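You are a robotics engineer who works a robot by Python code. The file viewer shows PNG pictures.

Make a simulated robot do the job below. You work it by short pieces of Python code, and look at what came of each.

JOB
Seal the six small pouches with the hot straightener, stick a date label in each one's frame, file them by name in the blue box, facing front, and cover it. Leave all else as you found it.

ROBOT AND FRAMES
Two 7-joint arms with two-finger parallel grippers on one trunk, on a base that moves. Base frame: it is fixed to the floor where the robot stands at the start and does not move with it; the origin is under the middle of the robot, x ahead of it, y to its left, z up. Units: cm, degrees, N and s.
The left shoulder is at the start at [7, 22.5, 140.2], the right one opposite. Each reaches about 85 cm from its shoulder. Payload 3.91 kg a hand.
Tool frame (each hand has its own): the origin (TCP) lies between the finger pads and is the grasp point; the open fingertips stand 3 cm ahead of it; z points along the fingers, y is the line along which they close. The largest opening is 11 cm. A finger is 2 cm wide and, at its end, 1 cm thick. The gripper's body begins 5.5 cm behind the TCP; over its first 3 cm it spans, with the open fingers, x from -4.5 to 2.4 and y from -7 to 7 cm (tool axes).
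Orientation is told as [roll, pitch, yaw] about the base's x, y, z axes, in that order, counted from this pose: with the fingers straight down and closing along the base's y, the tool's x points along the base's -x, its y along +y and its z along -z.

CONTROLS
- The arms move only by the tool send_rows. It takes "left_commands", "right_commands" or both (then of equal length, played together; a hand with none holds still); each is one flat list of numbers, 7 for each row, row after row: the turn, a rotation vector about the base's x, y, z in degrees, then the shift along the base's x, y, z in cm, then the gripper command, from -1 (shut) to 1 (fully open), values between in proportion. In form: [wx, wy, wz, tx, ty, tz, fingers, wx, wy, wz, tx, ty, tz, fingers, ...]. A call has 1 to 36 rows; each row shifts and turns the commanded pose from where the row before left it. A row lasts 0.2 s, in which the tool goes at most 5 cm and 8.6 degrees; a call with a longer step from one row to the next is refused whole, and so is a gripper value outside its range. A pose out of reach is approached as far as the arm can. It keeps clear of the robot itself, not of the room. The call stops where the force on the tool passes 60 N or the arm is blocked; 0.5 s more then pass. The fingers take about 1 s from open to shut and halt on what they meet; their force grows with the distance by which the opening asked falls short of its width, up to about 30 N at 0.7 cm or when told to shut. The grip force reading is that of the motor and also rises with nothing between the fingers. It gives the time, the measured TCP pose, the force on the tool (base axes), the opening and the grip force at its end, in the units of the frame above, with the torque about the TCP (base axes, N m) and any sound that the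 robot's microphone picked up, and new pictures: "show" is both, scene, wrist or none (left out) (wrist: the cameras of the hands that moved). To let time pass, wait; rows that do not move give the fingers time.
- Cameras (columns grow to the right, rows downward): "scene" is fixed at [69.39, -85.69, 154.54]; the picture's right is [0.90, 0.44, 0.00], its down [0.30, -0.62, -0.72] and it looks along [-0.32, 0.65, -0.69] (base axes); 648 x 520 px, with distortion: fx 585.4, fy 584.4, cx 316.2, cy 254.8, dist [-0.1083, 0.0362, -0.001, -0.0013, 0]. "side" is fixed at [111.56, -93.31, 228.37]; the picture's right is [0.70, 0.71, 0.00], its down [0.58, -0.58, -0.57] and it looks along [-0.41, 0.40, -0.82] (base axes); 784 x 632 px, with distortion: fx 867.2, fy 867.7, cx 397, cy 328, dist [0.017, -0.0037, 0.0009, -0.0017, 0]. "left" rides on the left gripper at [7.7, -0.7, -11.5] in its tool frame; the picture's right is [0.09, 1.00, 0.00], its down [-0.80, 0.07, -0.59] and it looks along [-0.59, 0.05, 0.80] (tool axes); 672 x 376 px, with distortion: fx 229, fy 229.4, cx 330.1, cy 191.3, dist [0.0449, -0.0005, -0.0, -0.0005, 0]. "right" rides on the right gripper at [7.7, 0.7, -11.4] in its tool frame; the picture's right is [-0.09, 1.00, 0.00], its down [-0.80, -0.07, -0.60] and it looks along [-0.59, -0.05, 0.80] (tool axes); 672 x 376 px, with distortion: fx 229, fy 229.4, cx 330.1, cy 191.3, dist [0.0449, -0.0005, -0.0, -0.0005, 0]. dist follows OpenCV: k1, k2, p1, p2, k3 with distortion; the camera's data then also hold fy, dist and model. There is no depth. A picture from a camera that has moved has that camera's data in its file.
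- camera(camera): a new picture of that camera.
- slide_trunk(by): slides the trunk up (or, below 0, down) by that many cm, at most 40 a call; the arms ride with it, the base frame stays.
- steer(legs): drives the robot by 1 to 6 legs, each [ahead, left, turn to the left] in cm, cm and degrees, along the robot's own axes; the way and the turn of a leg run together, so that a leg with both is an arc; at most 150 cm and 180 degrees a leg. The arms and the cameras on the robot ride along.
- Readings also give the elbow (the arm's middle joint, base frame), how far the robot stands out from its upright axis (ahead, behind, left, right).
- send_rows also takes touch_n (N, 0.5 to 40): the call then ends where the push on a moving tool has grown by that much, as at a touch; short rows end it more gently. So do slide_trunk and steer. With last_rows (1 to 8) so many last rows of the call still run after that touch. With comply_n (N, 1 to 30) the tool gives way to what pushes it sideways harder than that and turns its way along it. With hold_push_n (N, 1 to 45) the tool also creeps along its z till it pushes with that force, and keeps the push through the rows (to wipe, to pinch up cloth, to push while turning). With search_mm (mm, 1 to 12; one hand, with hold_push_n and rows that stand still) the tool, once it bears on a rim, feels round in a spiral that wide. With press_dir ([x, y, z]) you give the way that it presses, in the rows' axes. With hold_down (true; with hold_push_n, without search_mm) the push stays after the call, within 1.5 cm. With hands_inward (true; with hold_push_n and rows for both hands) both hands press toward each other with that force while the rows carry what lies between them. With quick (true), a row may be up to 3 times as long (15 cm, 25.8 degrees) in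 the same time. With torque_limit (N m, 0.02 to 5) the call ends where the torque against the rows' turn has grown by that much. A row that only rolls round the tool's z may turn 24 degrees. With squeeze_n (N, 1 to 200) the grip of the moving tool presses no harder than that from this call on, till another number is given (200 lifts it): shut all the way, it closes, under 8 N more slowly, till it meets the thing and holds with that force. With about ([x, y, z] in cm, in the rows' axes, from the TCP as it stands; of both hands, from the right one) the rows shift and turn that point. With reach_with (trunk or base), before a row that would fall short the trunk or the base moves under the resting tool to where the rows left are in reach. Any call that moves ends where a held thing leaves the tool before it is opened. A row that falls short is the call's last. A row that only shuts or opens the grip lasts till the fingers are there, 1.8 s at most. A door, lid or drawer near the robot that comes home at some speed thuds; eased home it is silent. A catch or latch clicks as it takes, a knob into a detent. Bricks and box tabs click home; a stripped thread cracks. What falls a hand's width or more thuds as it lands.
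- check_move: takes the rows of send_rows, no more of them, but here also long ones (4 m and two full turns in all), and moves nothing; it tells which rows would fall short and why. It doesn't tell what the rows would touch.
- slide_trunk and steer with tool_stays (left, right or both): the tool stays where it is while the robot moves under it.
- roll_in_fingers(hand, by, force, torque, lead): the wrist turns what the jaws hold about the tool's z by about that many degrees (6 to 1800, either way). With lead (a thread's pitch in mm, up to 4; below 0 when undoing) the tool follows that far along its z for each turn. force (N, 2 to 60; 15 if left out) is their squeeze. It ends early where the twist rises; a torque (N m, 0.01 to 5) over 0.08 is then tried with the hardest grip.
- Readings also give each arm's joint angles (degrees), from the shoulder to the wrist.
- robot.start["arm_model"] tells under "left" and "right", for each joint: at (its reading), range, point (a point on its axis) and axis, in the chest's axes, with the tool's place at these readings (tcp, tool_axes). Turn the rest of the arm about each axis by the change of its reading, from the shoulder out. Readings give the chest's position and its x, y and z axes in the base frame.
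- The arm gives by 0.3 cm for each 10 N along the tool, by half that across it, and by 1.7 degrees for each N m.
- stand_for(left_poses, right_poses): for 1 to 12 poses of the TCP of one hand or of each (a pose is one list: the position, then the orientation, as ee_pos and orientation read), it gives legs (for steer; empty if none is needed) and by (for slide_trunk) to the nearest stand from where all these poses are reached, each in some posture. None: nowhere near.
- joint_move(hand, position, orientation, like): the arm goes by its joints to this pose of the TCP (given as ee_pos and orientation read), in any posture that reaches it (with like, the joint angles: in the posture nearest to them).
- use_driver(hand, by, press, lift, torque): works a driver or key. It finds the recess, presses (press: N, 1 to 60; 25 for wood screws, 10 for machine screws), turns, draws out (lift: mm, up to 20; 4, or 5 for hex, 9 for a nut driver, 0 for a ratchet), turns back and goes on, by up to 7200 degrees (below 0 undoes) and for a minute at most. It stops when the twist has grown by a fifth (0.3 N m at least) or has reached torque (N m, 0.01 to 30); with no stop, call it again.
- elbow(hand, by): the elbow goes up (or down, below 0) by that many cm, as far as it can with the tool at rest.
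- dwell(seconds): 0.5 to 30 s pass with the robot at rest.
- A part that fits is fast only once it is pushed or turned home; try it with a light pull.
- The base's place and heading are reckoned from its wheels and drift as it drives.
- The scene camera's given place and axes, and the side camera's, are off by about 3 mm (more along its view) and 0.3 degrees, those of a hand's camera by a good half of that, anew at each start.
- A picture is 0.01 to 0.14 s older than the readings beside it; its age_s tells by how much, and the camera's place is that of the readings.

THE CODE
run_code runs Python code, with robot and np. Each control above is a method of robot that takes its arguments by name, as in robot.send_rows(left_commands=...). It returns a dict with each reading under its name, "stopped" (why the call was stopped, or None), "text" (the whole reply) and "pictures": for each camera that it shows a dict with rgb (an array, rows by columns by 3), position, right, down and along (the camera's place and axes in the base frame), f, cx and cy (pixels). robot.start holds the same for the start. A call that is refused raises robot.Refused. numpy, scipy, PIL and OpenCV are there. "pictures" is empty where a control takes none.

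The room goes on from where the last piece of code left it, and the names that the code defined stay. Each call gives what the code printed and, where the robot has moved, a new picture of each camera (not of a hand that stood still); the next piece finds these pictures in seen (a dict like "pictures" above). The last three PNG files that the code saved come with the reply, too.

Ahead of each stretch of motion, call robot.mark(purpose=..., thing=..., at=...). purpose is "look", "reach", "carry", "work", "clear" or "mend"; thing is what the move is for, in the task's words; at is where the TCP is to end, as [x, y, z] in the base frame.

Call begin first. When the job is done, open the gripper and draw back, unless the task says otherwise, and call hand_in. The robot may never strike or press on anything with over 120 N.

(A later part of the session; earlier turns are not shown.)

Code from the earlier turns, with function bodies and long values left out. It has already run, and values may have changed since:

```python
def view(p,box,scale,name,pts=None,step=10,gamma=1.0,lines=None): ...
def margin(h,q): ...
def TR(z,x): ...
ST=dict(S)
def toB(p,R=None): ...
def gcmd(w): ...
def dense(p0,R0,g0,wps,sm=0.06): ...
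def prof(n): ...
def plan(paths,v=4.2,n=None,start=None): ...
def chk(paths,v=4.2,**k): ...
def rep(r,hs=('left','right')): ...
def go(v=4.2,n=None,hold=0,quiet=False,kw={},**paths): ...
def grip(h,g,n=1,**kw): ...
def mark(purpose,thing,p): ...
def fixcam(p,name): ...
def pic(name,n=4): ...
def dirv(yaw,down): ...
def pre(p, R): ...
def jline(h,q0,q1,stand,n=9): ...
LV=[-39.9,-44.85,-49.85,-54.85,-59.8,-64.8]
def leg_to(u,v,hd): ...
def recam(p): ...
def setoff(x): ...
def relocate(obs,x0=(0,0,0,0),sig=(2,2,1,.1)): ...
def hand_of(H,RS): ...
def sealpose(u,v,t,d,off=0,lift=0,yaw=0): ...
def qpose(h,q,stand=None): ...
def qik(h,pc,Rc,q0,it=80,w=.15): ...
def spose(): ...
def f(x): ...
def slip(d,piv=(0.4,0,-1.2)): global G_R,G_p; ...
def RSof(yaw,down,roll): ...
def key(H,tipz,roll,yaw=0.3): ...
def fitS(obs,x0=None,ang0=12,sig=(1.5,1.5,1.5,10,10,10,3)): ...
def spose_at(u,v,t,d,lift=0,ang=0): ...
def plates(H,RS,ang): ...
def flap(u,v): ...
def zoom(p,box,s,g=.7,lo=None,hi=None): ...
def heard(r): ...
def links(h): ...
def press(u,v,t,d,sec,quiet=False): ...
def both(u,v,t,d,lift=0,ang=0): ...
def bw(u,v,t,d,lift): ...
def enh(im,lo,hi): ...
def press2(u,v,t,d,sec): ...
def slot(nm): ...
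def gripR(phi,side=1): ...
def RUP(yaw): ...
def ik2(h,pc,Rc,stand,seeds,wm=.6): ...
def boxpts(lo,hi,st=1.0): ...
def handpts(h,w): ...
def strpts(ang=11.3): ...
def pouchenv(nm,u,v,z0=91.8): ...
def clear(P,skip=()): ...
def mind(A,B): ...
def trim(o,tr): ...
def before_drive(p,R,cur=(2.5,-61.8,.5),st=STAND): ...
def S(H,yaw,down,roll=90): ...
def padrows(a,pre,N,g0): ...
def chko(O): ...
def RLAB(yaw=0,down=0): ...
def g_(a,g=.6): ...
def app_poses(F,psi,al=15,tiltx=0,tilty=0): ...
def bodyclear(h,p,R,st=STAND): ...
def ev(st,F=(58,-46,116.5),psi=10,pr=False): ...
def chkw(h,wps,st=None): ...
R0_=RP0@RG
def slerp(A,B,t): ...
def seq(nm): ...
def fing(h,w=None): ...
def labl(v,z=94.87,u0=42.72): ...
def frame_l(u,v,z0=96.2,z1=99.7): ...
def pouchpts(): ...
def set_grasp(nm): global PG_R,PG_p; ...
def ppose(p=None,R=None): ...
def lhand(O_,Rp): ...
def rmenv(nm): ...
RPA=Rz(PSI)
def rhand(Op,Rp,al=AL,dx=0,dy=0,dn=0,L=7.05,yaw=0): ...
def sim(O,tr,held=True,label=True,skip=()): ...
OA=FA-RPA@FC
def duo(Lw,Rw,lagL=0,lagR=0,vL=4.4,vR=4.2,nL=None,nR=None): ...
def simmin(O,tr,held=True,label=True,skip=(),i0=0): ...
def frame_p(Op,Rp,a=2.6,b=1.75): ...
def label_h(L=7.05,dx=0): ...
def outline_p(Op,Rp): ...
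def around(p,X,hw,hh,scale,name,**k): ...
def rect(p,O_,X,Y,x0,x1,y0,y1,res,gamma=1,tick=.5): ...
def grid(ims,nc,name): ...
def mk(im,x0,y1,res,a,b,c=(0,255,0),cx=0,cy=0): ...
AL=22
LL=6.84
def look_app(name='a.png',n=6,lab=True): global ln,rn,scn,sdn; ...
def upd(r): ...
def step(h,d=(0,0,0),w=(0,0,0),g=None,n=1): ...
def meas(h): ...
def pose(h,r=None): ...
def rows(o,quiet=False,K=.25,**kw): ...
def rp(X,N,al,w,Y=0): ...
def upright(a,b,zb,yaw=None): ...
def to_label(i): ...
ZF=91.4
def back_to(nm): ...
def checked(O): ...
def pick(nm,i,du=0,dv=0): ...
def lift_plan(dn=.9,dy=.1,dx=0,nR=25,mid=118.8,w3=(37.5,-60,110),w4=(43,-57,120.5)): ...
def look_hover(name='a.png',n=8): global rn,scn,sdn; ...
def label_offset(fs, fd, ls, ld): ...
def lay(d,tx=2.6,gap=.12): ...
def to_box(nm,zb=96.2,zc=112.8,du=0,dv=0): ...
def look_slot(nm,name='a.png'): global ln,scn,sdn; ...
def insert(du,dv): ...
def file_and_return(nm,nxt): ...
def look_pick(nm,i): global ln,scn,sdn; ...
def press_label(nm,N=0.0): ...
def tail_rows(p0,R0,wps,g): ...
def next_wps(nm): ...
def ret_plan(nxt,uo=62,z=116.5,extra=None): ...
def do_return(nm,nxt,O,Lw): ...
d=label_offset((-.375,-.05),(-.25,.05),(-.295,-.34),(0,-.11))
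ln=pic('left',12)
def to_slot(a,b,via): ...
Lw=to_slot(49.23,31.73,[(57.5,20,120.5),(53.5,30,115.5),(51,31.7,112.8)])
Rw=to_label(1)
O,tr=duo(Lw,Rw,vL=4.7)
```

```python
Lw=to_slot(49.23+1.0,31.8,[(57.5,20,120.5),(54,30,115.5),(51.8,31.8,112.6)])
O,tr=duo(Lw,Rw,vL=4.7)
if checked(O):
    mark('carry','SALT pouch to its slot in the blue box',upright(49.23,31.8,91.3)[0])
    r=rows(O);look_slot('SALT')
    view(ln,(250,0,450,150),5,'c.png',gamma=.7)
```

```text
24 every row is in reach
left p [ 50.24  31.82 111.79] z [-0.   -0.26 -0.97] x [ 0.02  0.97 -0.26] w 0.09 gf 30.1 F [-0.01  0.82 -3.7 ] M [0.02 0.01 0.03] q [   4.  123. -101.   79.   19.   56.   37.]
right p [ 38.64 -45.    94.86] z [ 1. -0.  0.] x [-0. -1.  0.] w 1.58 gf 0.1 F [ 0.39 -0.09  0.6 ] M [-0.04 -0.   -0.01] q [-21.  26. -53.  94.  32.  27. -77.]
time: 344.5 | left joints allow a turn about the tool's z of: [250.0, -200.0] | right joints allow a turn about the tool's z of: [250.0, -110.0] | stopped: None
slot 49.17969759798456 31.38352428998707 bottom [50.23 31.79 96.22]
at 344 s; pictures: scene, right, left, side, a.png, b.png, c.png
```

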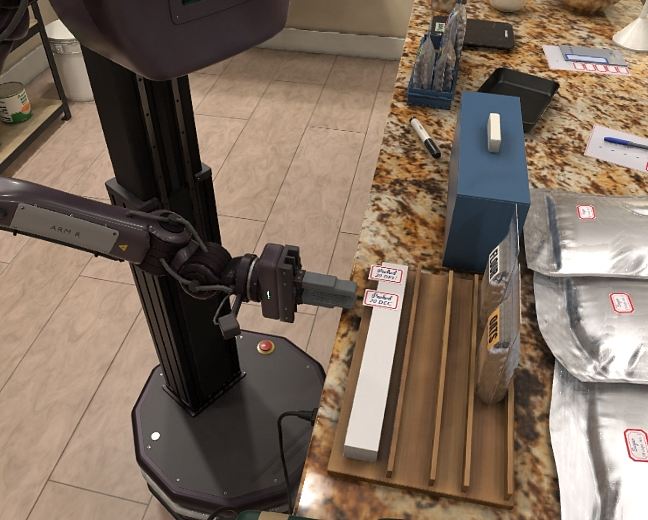

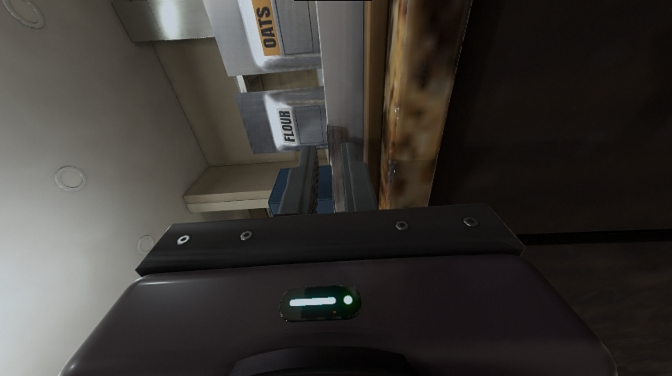

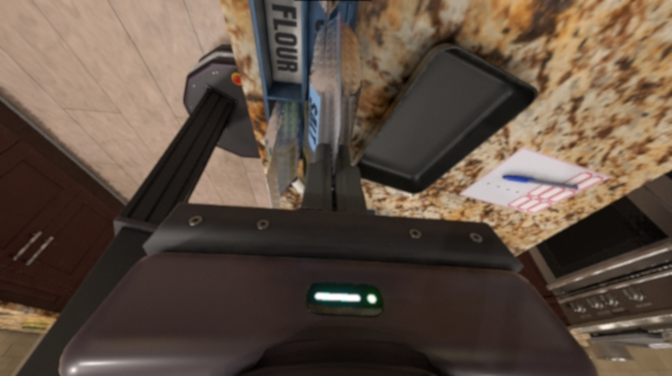

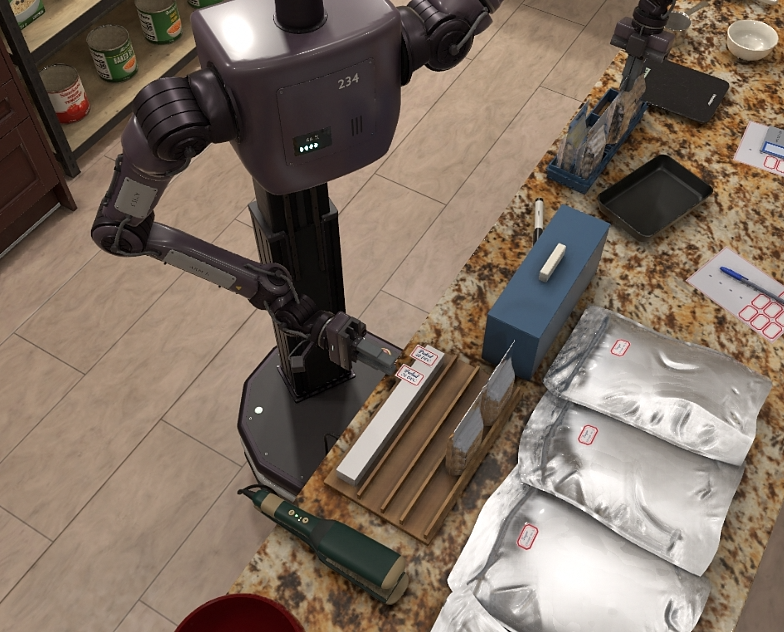

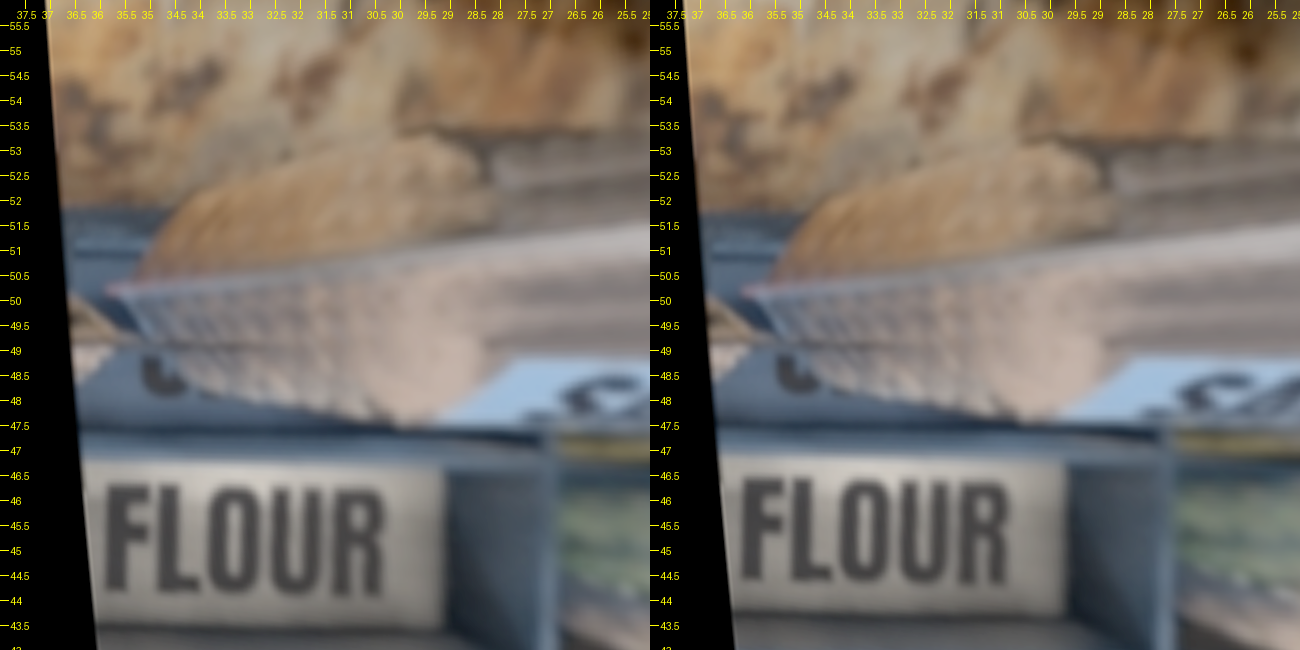

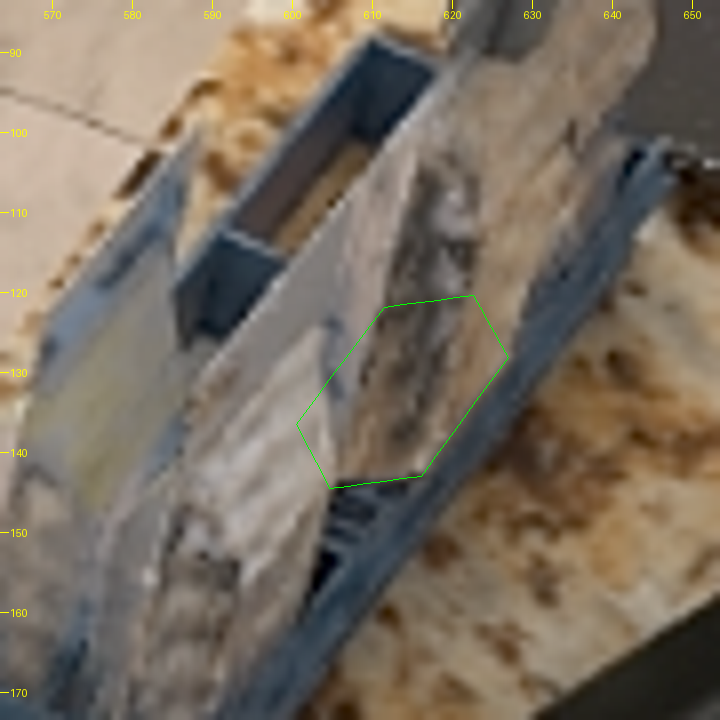

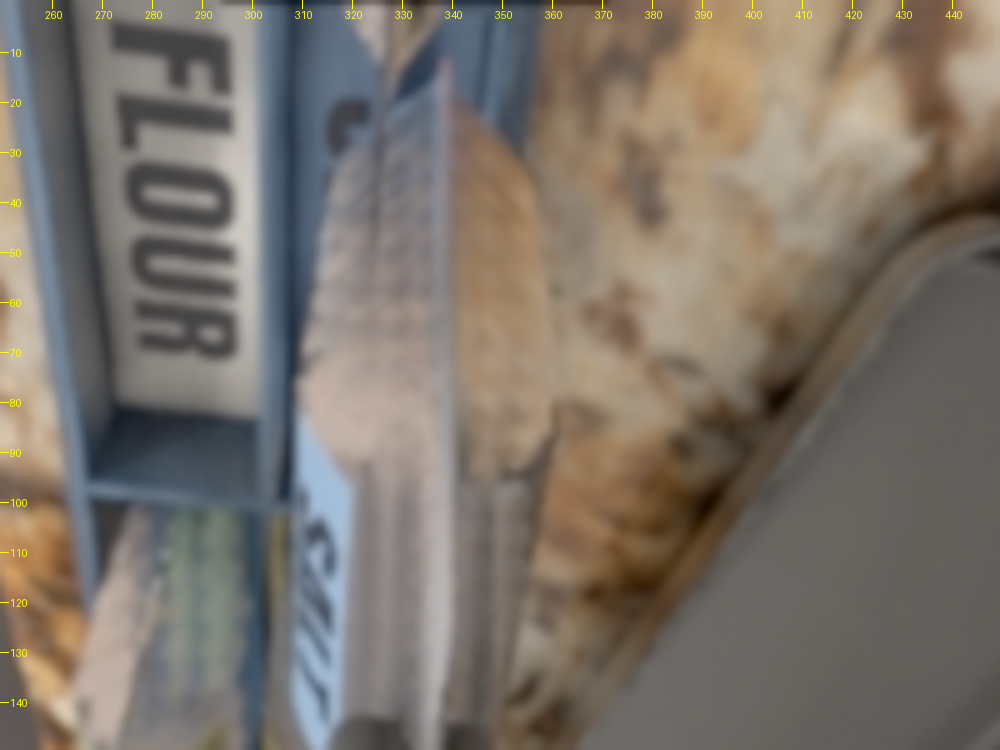

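```python
print(pose('left'),pose('right'))
```

```text
(array([ 50.24,  31.82, 111.79]), array([[ 0.02,  1.  , -0.  ],
       [ 0.97, -0.02, -0.26],
       [-0.26,  0.  , -0.97]])) (array([ 38.64, -45.  ,  94.86]), array([[-0.,  0.,  1.],
       [-1., -0., -0.],
       [ 0., -1.,  0.]]))
at 344 s; pictures: none, as the robot has not moved
```

```python
mark('carry','SALT pouch into its slot in the blue box',pose('left')[0]+[-1.03,.03,-5])
b=insert(-1.03,.03)
ln=pic('left',6);scn=pic('scene',6);sdn=pic('side',6)
around(sdn,(47,31.5,99),90,90,5,'a.png',gamma=.7)
view(ln,(200,0,460,260),3,'b.png')
```

```text
left p [ 49.18  31.83 106.79] z [-0.   -0.26 -0.97] x [ 0.02  0.97 -0.26] w 0.09 gf 29.8 F [-0.14 -0.17 -1.9 ] M [0.01 0.05 0.  ] q [   6.  117. -104.   78.   19.   52.   35.]
time: 347.6 | left joints allow a turn about the tool's z of: [250.0, -200.0] | stopped: None
bottom [49.18 31.8  91.22]
at 348 s; pictures: scene, left, side, a.png, b.png
```

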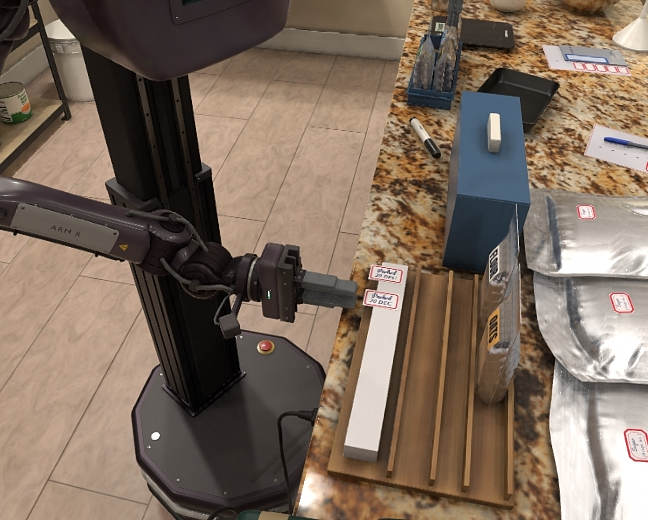

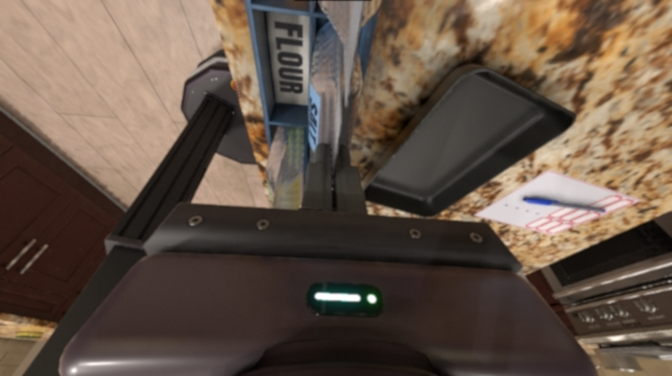

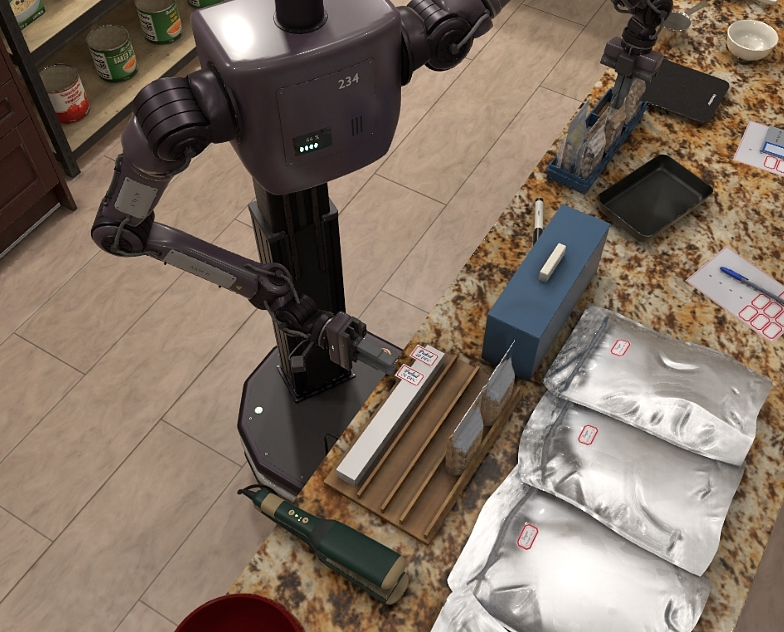

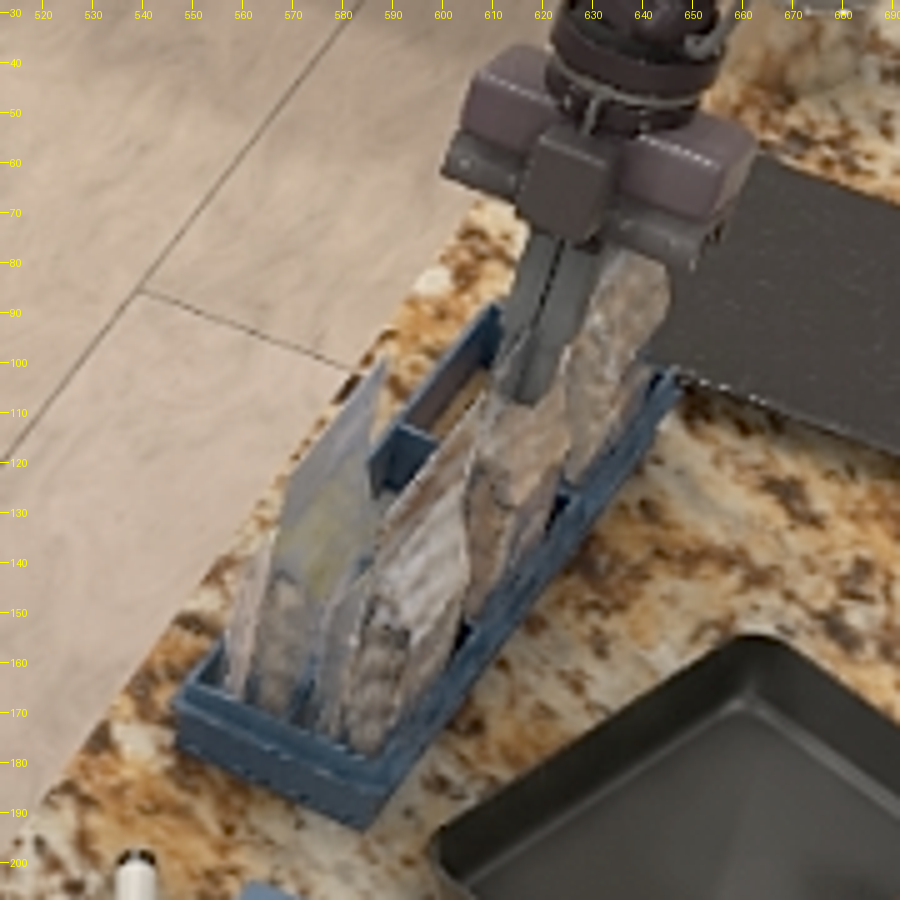

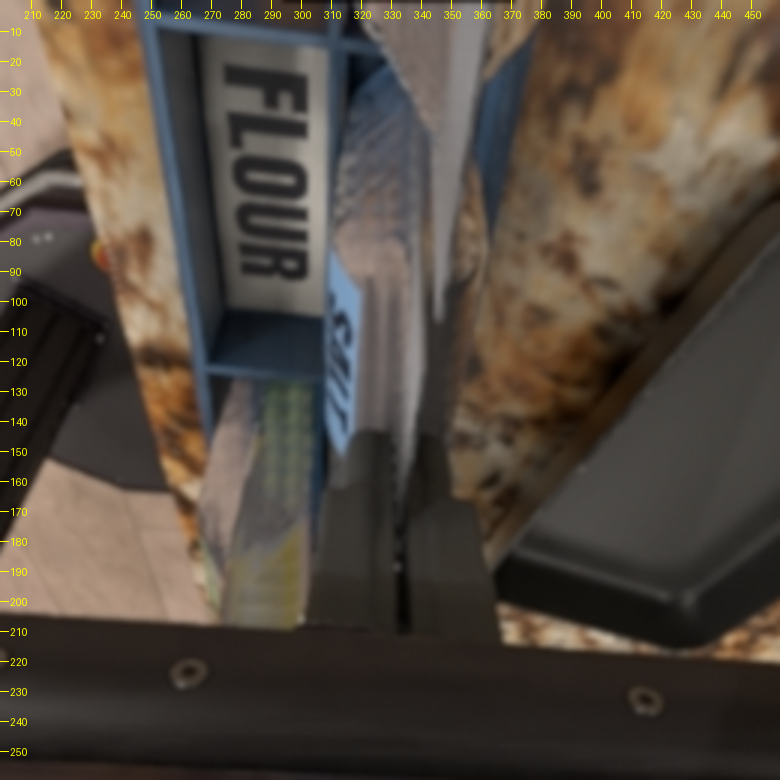

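```python
pouchenv('SALT',b[0],b[1],ZF)
O,tr,Lw,ok=ret_plan('OATS',uo=62,z=116.5)
print(ok,ST['left_joints'] if 'left_joints' in ST else [k for k in ST if 'joint' in k])
simmin(O,tr,held=False,label=False)
```

```text
OATS 62 116.5 23 every row is in reach
True ['left_joint angles', 'right_joint angles', "left joints allow a turn about the tool's z of", "right joints allow a turn about the tool's z of"]
left [0.8, 1.2, 1.2, 2.8, 4.6, 6.0, 7.2, 8.5, 11.2, 10.6, 8.9, 8.3, 7.5, 6.0, 5.8, 5.7, 7.4, 6.9, 4.7, 4.1, 3.7, 3.1, 2.1, 1.4] (0.8, 'SALT_w')
right [1.7, 1.7, 1.7, 1.7, 1.7, 1.7, 1.7, 1.7, 1.7, 1.7, 1.7, 1.7, 1.7, 1.7, 1.7, 1.7, 1.7, 1.7, 1.7, 1.7, 1.7, 1.7, 1.7, 1.7] (1.7, 'board')
LR [72.3, 73.0, 73.9, 73.0, 70.4, 67.2, 63.8, 60.5, 57.1, 53.7, 49.9, 46.2, 42.6, 39.1, 35.7, 32.5, 29.4, 26.8, 24.7, 23.4, 22.4, 21.9, 21.5, 21.1]
at 348 s; pictures: scene, side
```

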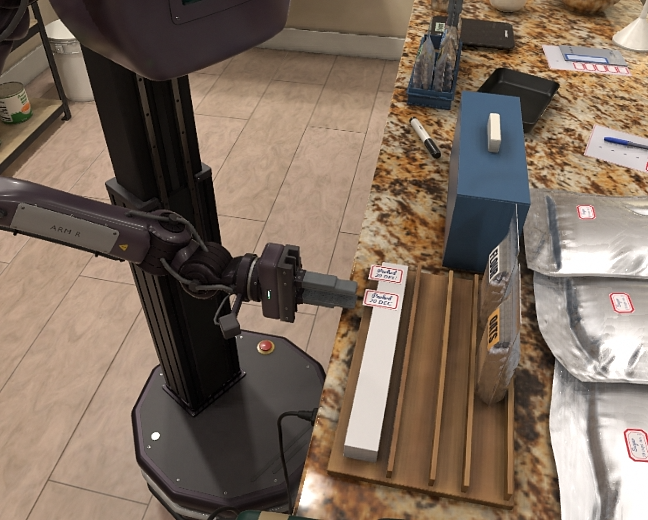

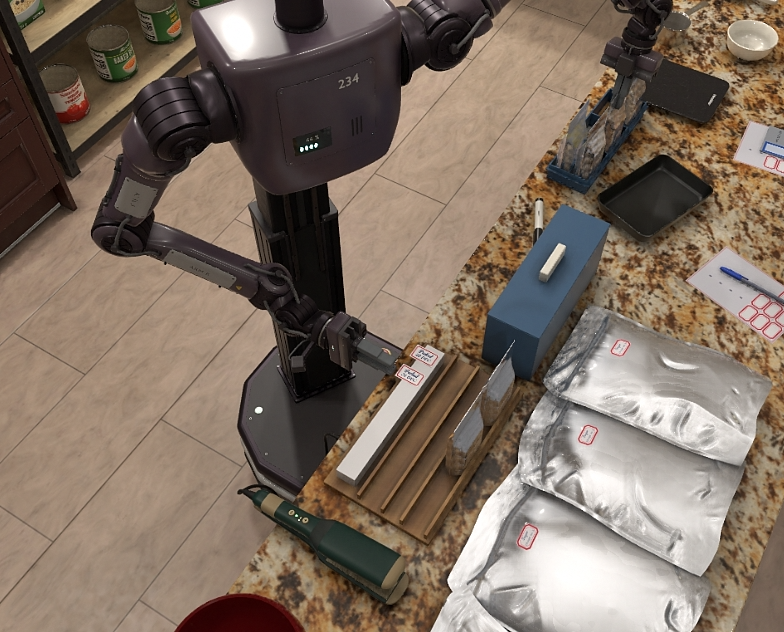

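```python
r=do_return('SALT','OATS',O,Lw)
look_pick('OATS',1)
```

```text
left p [ 60.48 -51.15 111.78] z [-0.   -0.26 -0.97] x [ 0.    0.97 -0.26] w 2.6 gf 0.0 F [ 0.43  0.52 -0.1 ] M [-0.02  0.    0.  ] q [ 92.  24. -97.  84. -68.   3.  90.]
time: 356.3 | left joints allow a turn about the tool's z of: [290.0, -90.0] | stopped: None
at 356 s; pictures: scene, left, side, a.png, b.png
```

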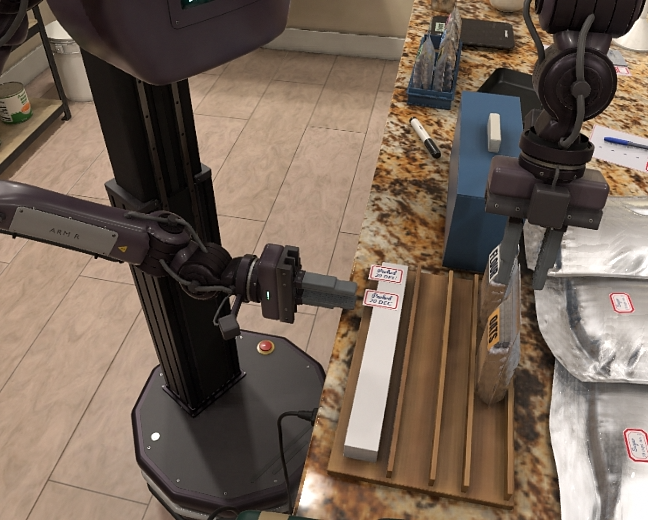

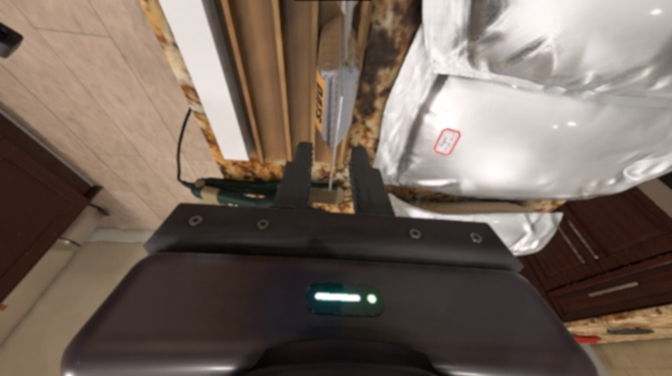

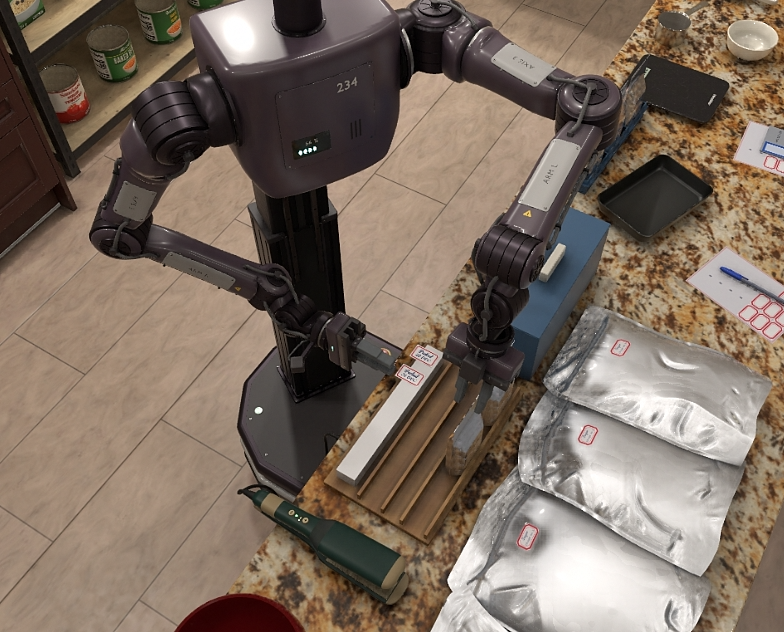

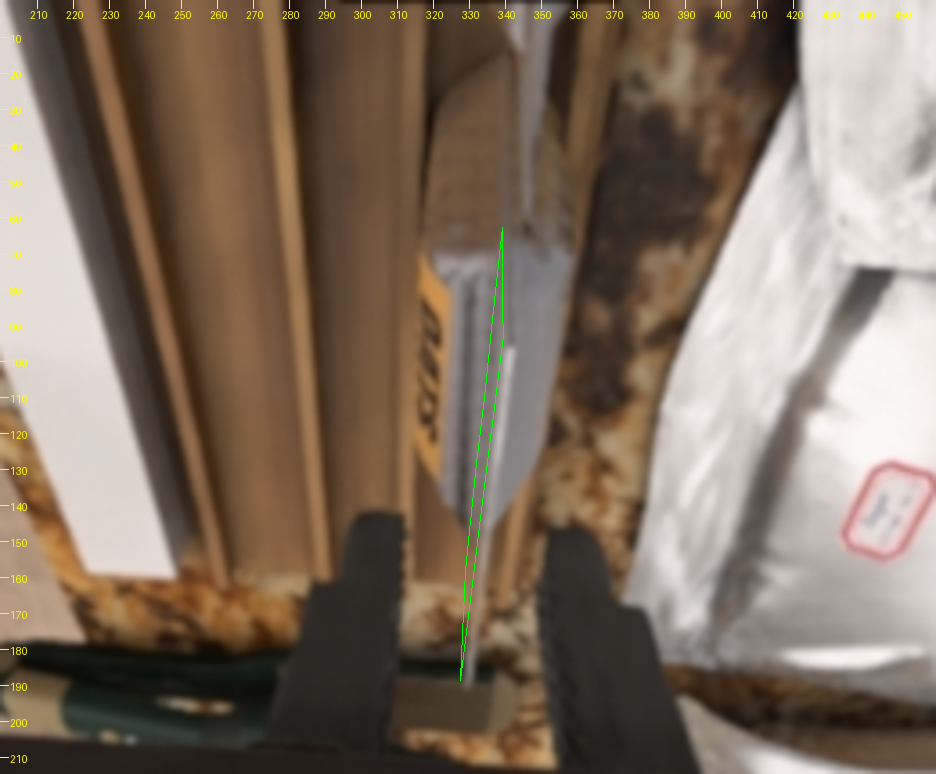

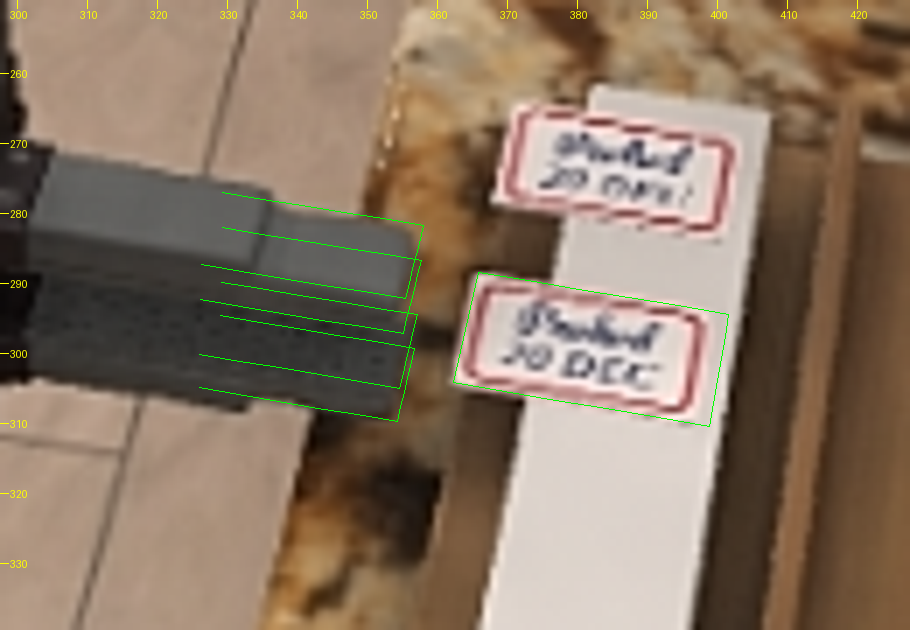

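```python
pick('OATS',1,du=.12)
print(ST['left_grip_width'],ST['right_grip_width'])
O=lift_plan(dx=.15,w3=(37.8,-56,110));ok=checked(O)
ln=pic('left',4);scn=pic('scene',6)
view(ln,(200,0,460,215),3,'a.png');around(scn,(42.5,LV[1],95),65,45,7,'b.png',lines=fing('right')+[labl(LV[1])])
```

```text
left p [ 60.63 -52.3  107.39] z [ 0.   -0.26 -0.97] x [ 0.    0.97 -0.26] w 0.05 gf 30.3 F [ 1.   -0.13  0.5 ] M [ 0.01 -0.03  0.01] q [ 88.  21. -99.  79. -64.   0.  88.]
right p [ 40.77 -44.98  94.93] z [ 1. -0. -0.] x [-0. -1. -0.] w 0.02 gf 28.0 F [ 0.25 -0.67  0.1 ] M [-0.04 -0.01 -0.03] q [-19.  25. -53.  94.  31.  25. -78.]
time: 359.6 | left joints allow a turn about the tool's z of: [290.0, -100.0] | right joints allow a turn about the tool's z of: [230.0, -110.0] | stopped: None
[-0.03 -0.51  0.  ]
0.05 0.02
P [-0.2, 0.1, 1.9, 2.2, 2.6, 3.3, 4.0, 4.9, 5.7, 6.3, 7.0, 7.6, 8.3, 8.8, 9.0, 9.0, 8.8, 8.3, 7.7, 7.1, 6.6, 6.4, 6.4, 6.4, 6.4, 6.4] (-0.2, 'rails')
left [5.0, 5.5, 6.1, 6.7, 7.3, 7.7, 8.0, 8.2, 8.5, 8.7, 8.9, 8.6, 8.1, 7.8, 7.6, 7.4, 6.9, 6.2, 6.0, 6.3, 5.5, 5.2, 5.2, 5.2, 5.2, 5.2] (5.0, 'FLOUR_f')
right [0.1, 0.6, 1.2, 3.0, 4.7, 6.5, 7.8, 8.8, 9.8, 10.7, 11.8, 11.6, 12.3, 13.5, 15.0, 16.5, 18.0, 17.9, 17.4, 16.3, 15.2, 14.2, 13.2, 12.1, 11.3, 10.9] (0.1, 'ledge')
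LR [11.4, 11.5, 11.8, 12.3, 13.0, 12.6, 11.5, 10.3, 9.0, 7.9, 6.9, 6.2, 5.8, 5.4, 5.0, 4.6, 4.3, 4.1, 3.6, 2.8, 2.3, 2.3, 2.2, 1.7, 1.2, 0.8]
25 every row is in reach
at 360 s; pictures: scene, right, left, side, a.png, b.png
```

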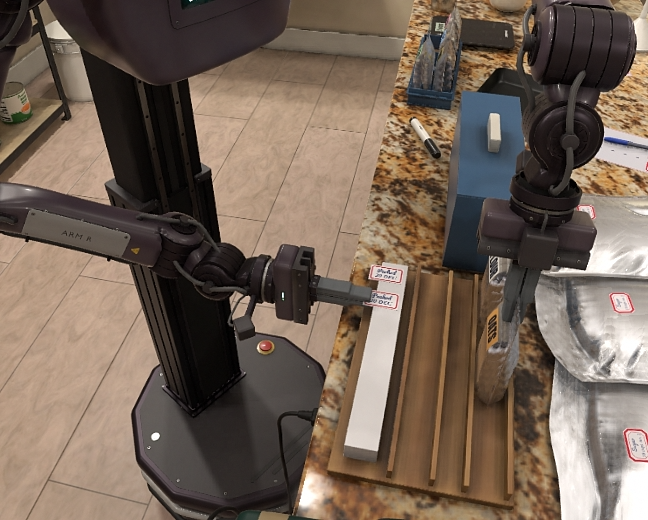

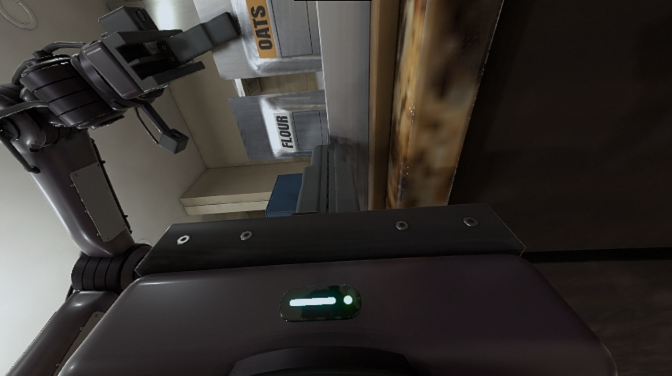

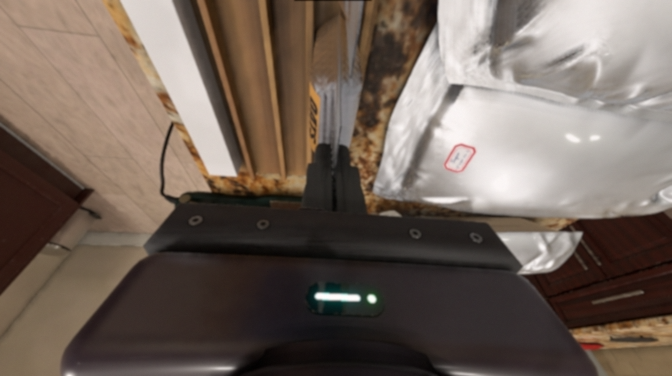

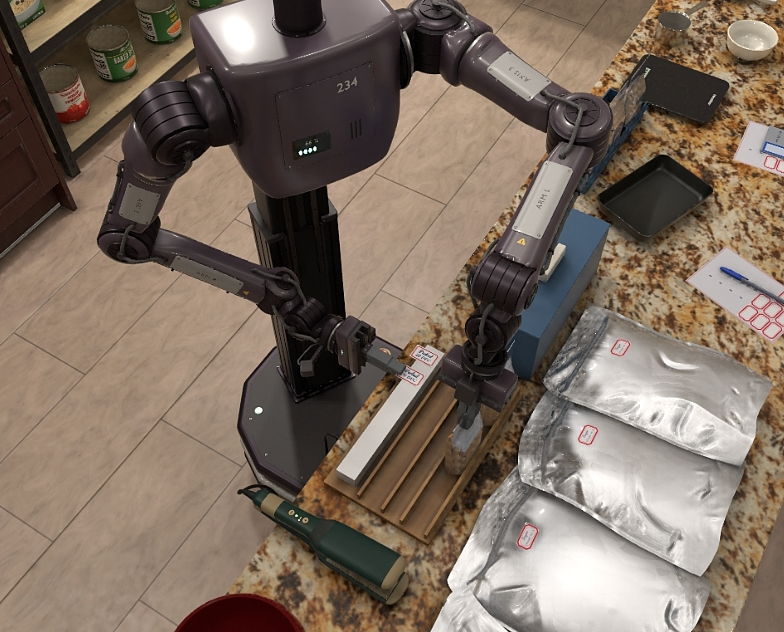

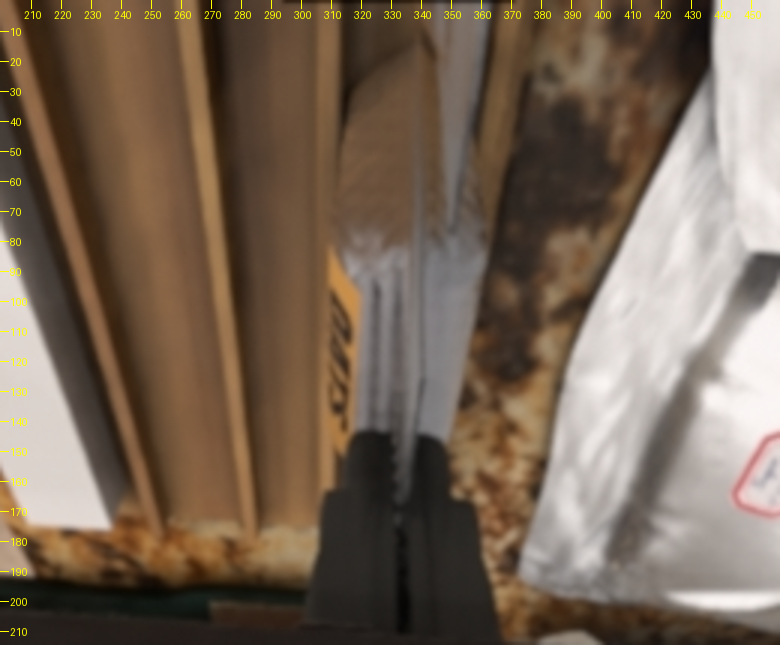

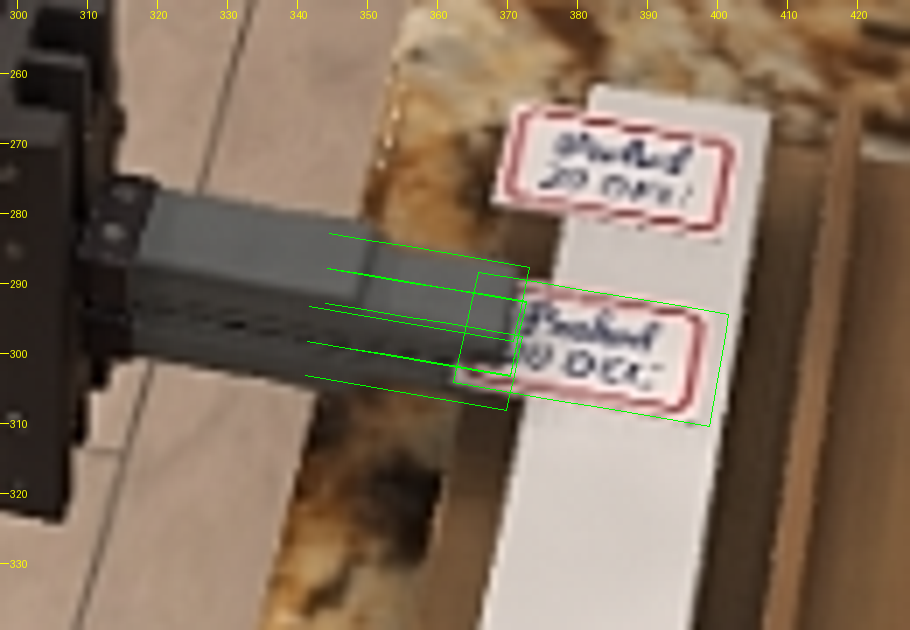

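```python
mark('carry','date label to the OATS pouch',rhand(OA,RPA,AL,dx=.15,dy=.1,dn=.9,L=LL)[0])
r=rows(O);look_hover()
```

```text
left p [ 54.52 -40.78 115.85] z [ 0.45 -0.89  0.  ] x [-0.89 -0.45  0.  ] w 0.08 gf 30.0 F [-0.1   0.43 -1.  ] M [0.08 0.   0.01] q [ 26.  65. -82. 128.  42.  -7. 131.]
right p [ 52.87 -50.68 121.18] z [ 0.91  0.19 -0.37] x [ 0.21 -0.98  0.  ] w 0.02 gf 27.7 F [-0.65 -0.16 -0.1 ] M [ 0.01 -0.01  0.  ] q [ 23.  41. -40. 130. -26. -41. -30.]
time: 365.7 | left joints allow a turn about the tool's z of: [310.0, -40.0] | right joints allow a turn about the tool's z of: [180.0, -160.0] | stopped: None
label far edge in frame coords [2.65 0.08 0.92] F [ 56.49 -50.   117.71]
at 366 s; pictures: scene, right, left, side, a.png
```

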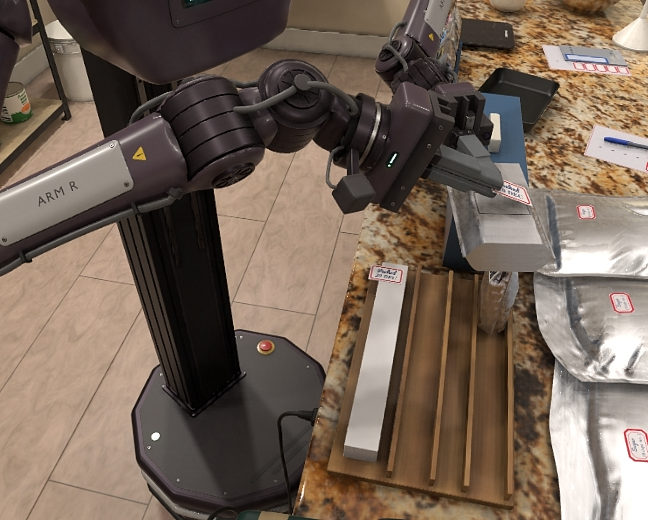

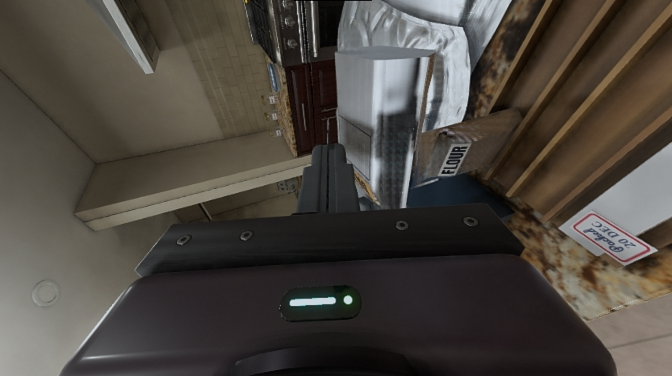

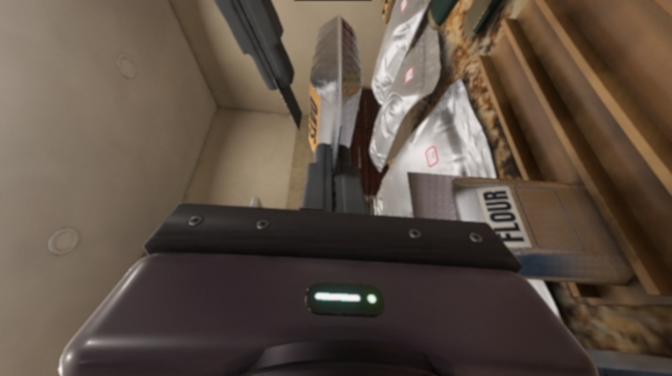

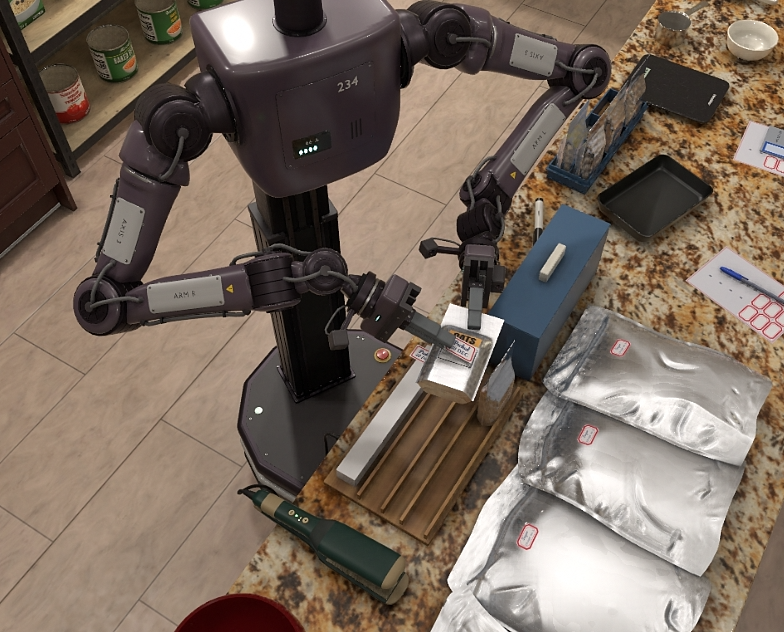

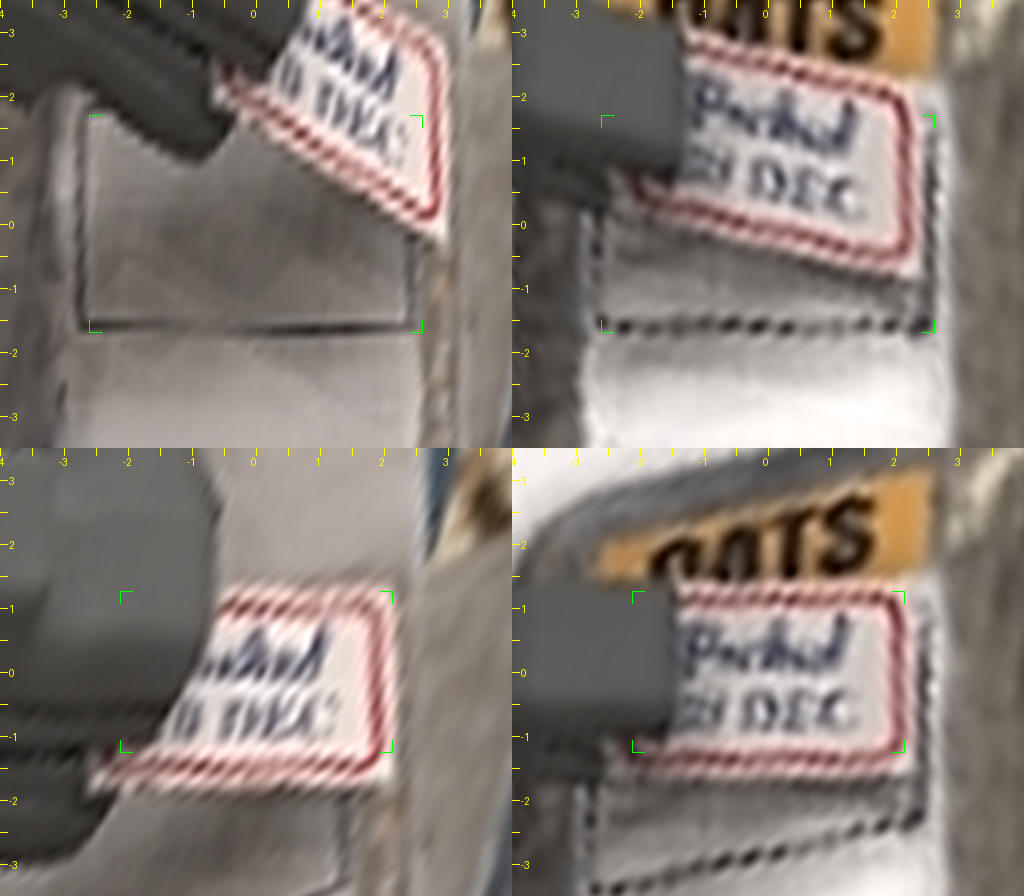

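```python
d=label_offset((-.165,.09),(-.06,.11),(-.22,-.22),(-.08,-.11))
assert np.linalg.norm(d-[2.65,0,.9])<.6
mark('work','lay the date label in the frame of the OATS pouch',pose('right')[0]+ppose()[1]@(np.array([2.77,0,.12])-d))
lay(d,tx=2.77)
```

```text
frame [-0.1   0.21 -0.12] label far edge rel. frame centre [ 2.65 -0.15  0.96] [0.26, 0.16] [0.16, 0.1]
move [ 0.12  0.15 -0.84]
[ 1.56 -0.36  0.  ]
label far edge in frame coords [0.68 0.18 0.02] F [ 56.48 -50.01 117.71]
at 369 s; pictures: scene, right, side, a.png
```

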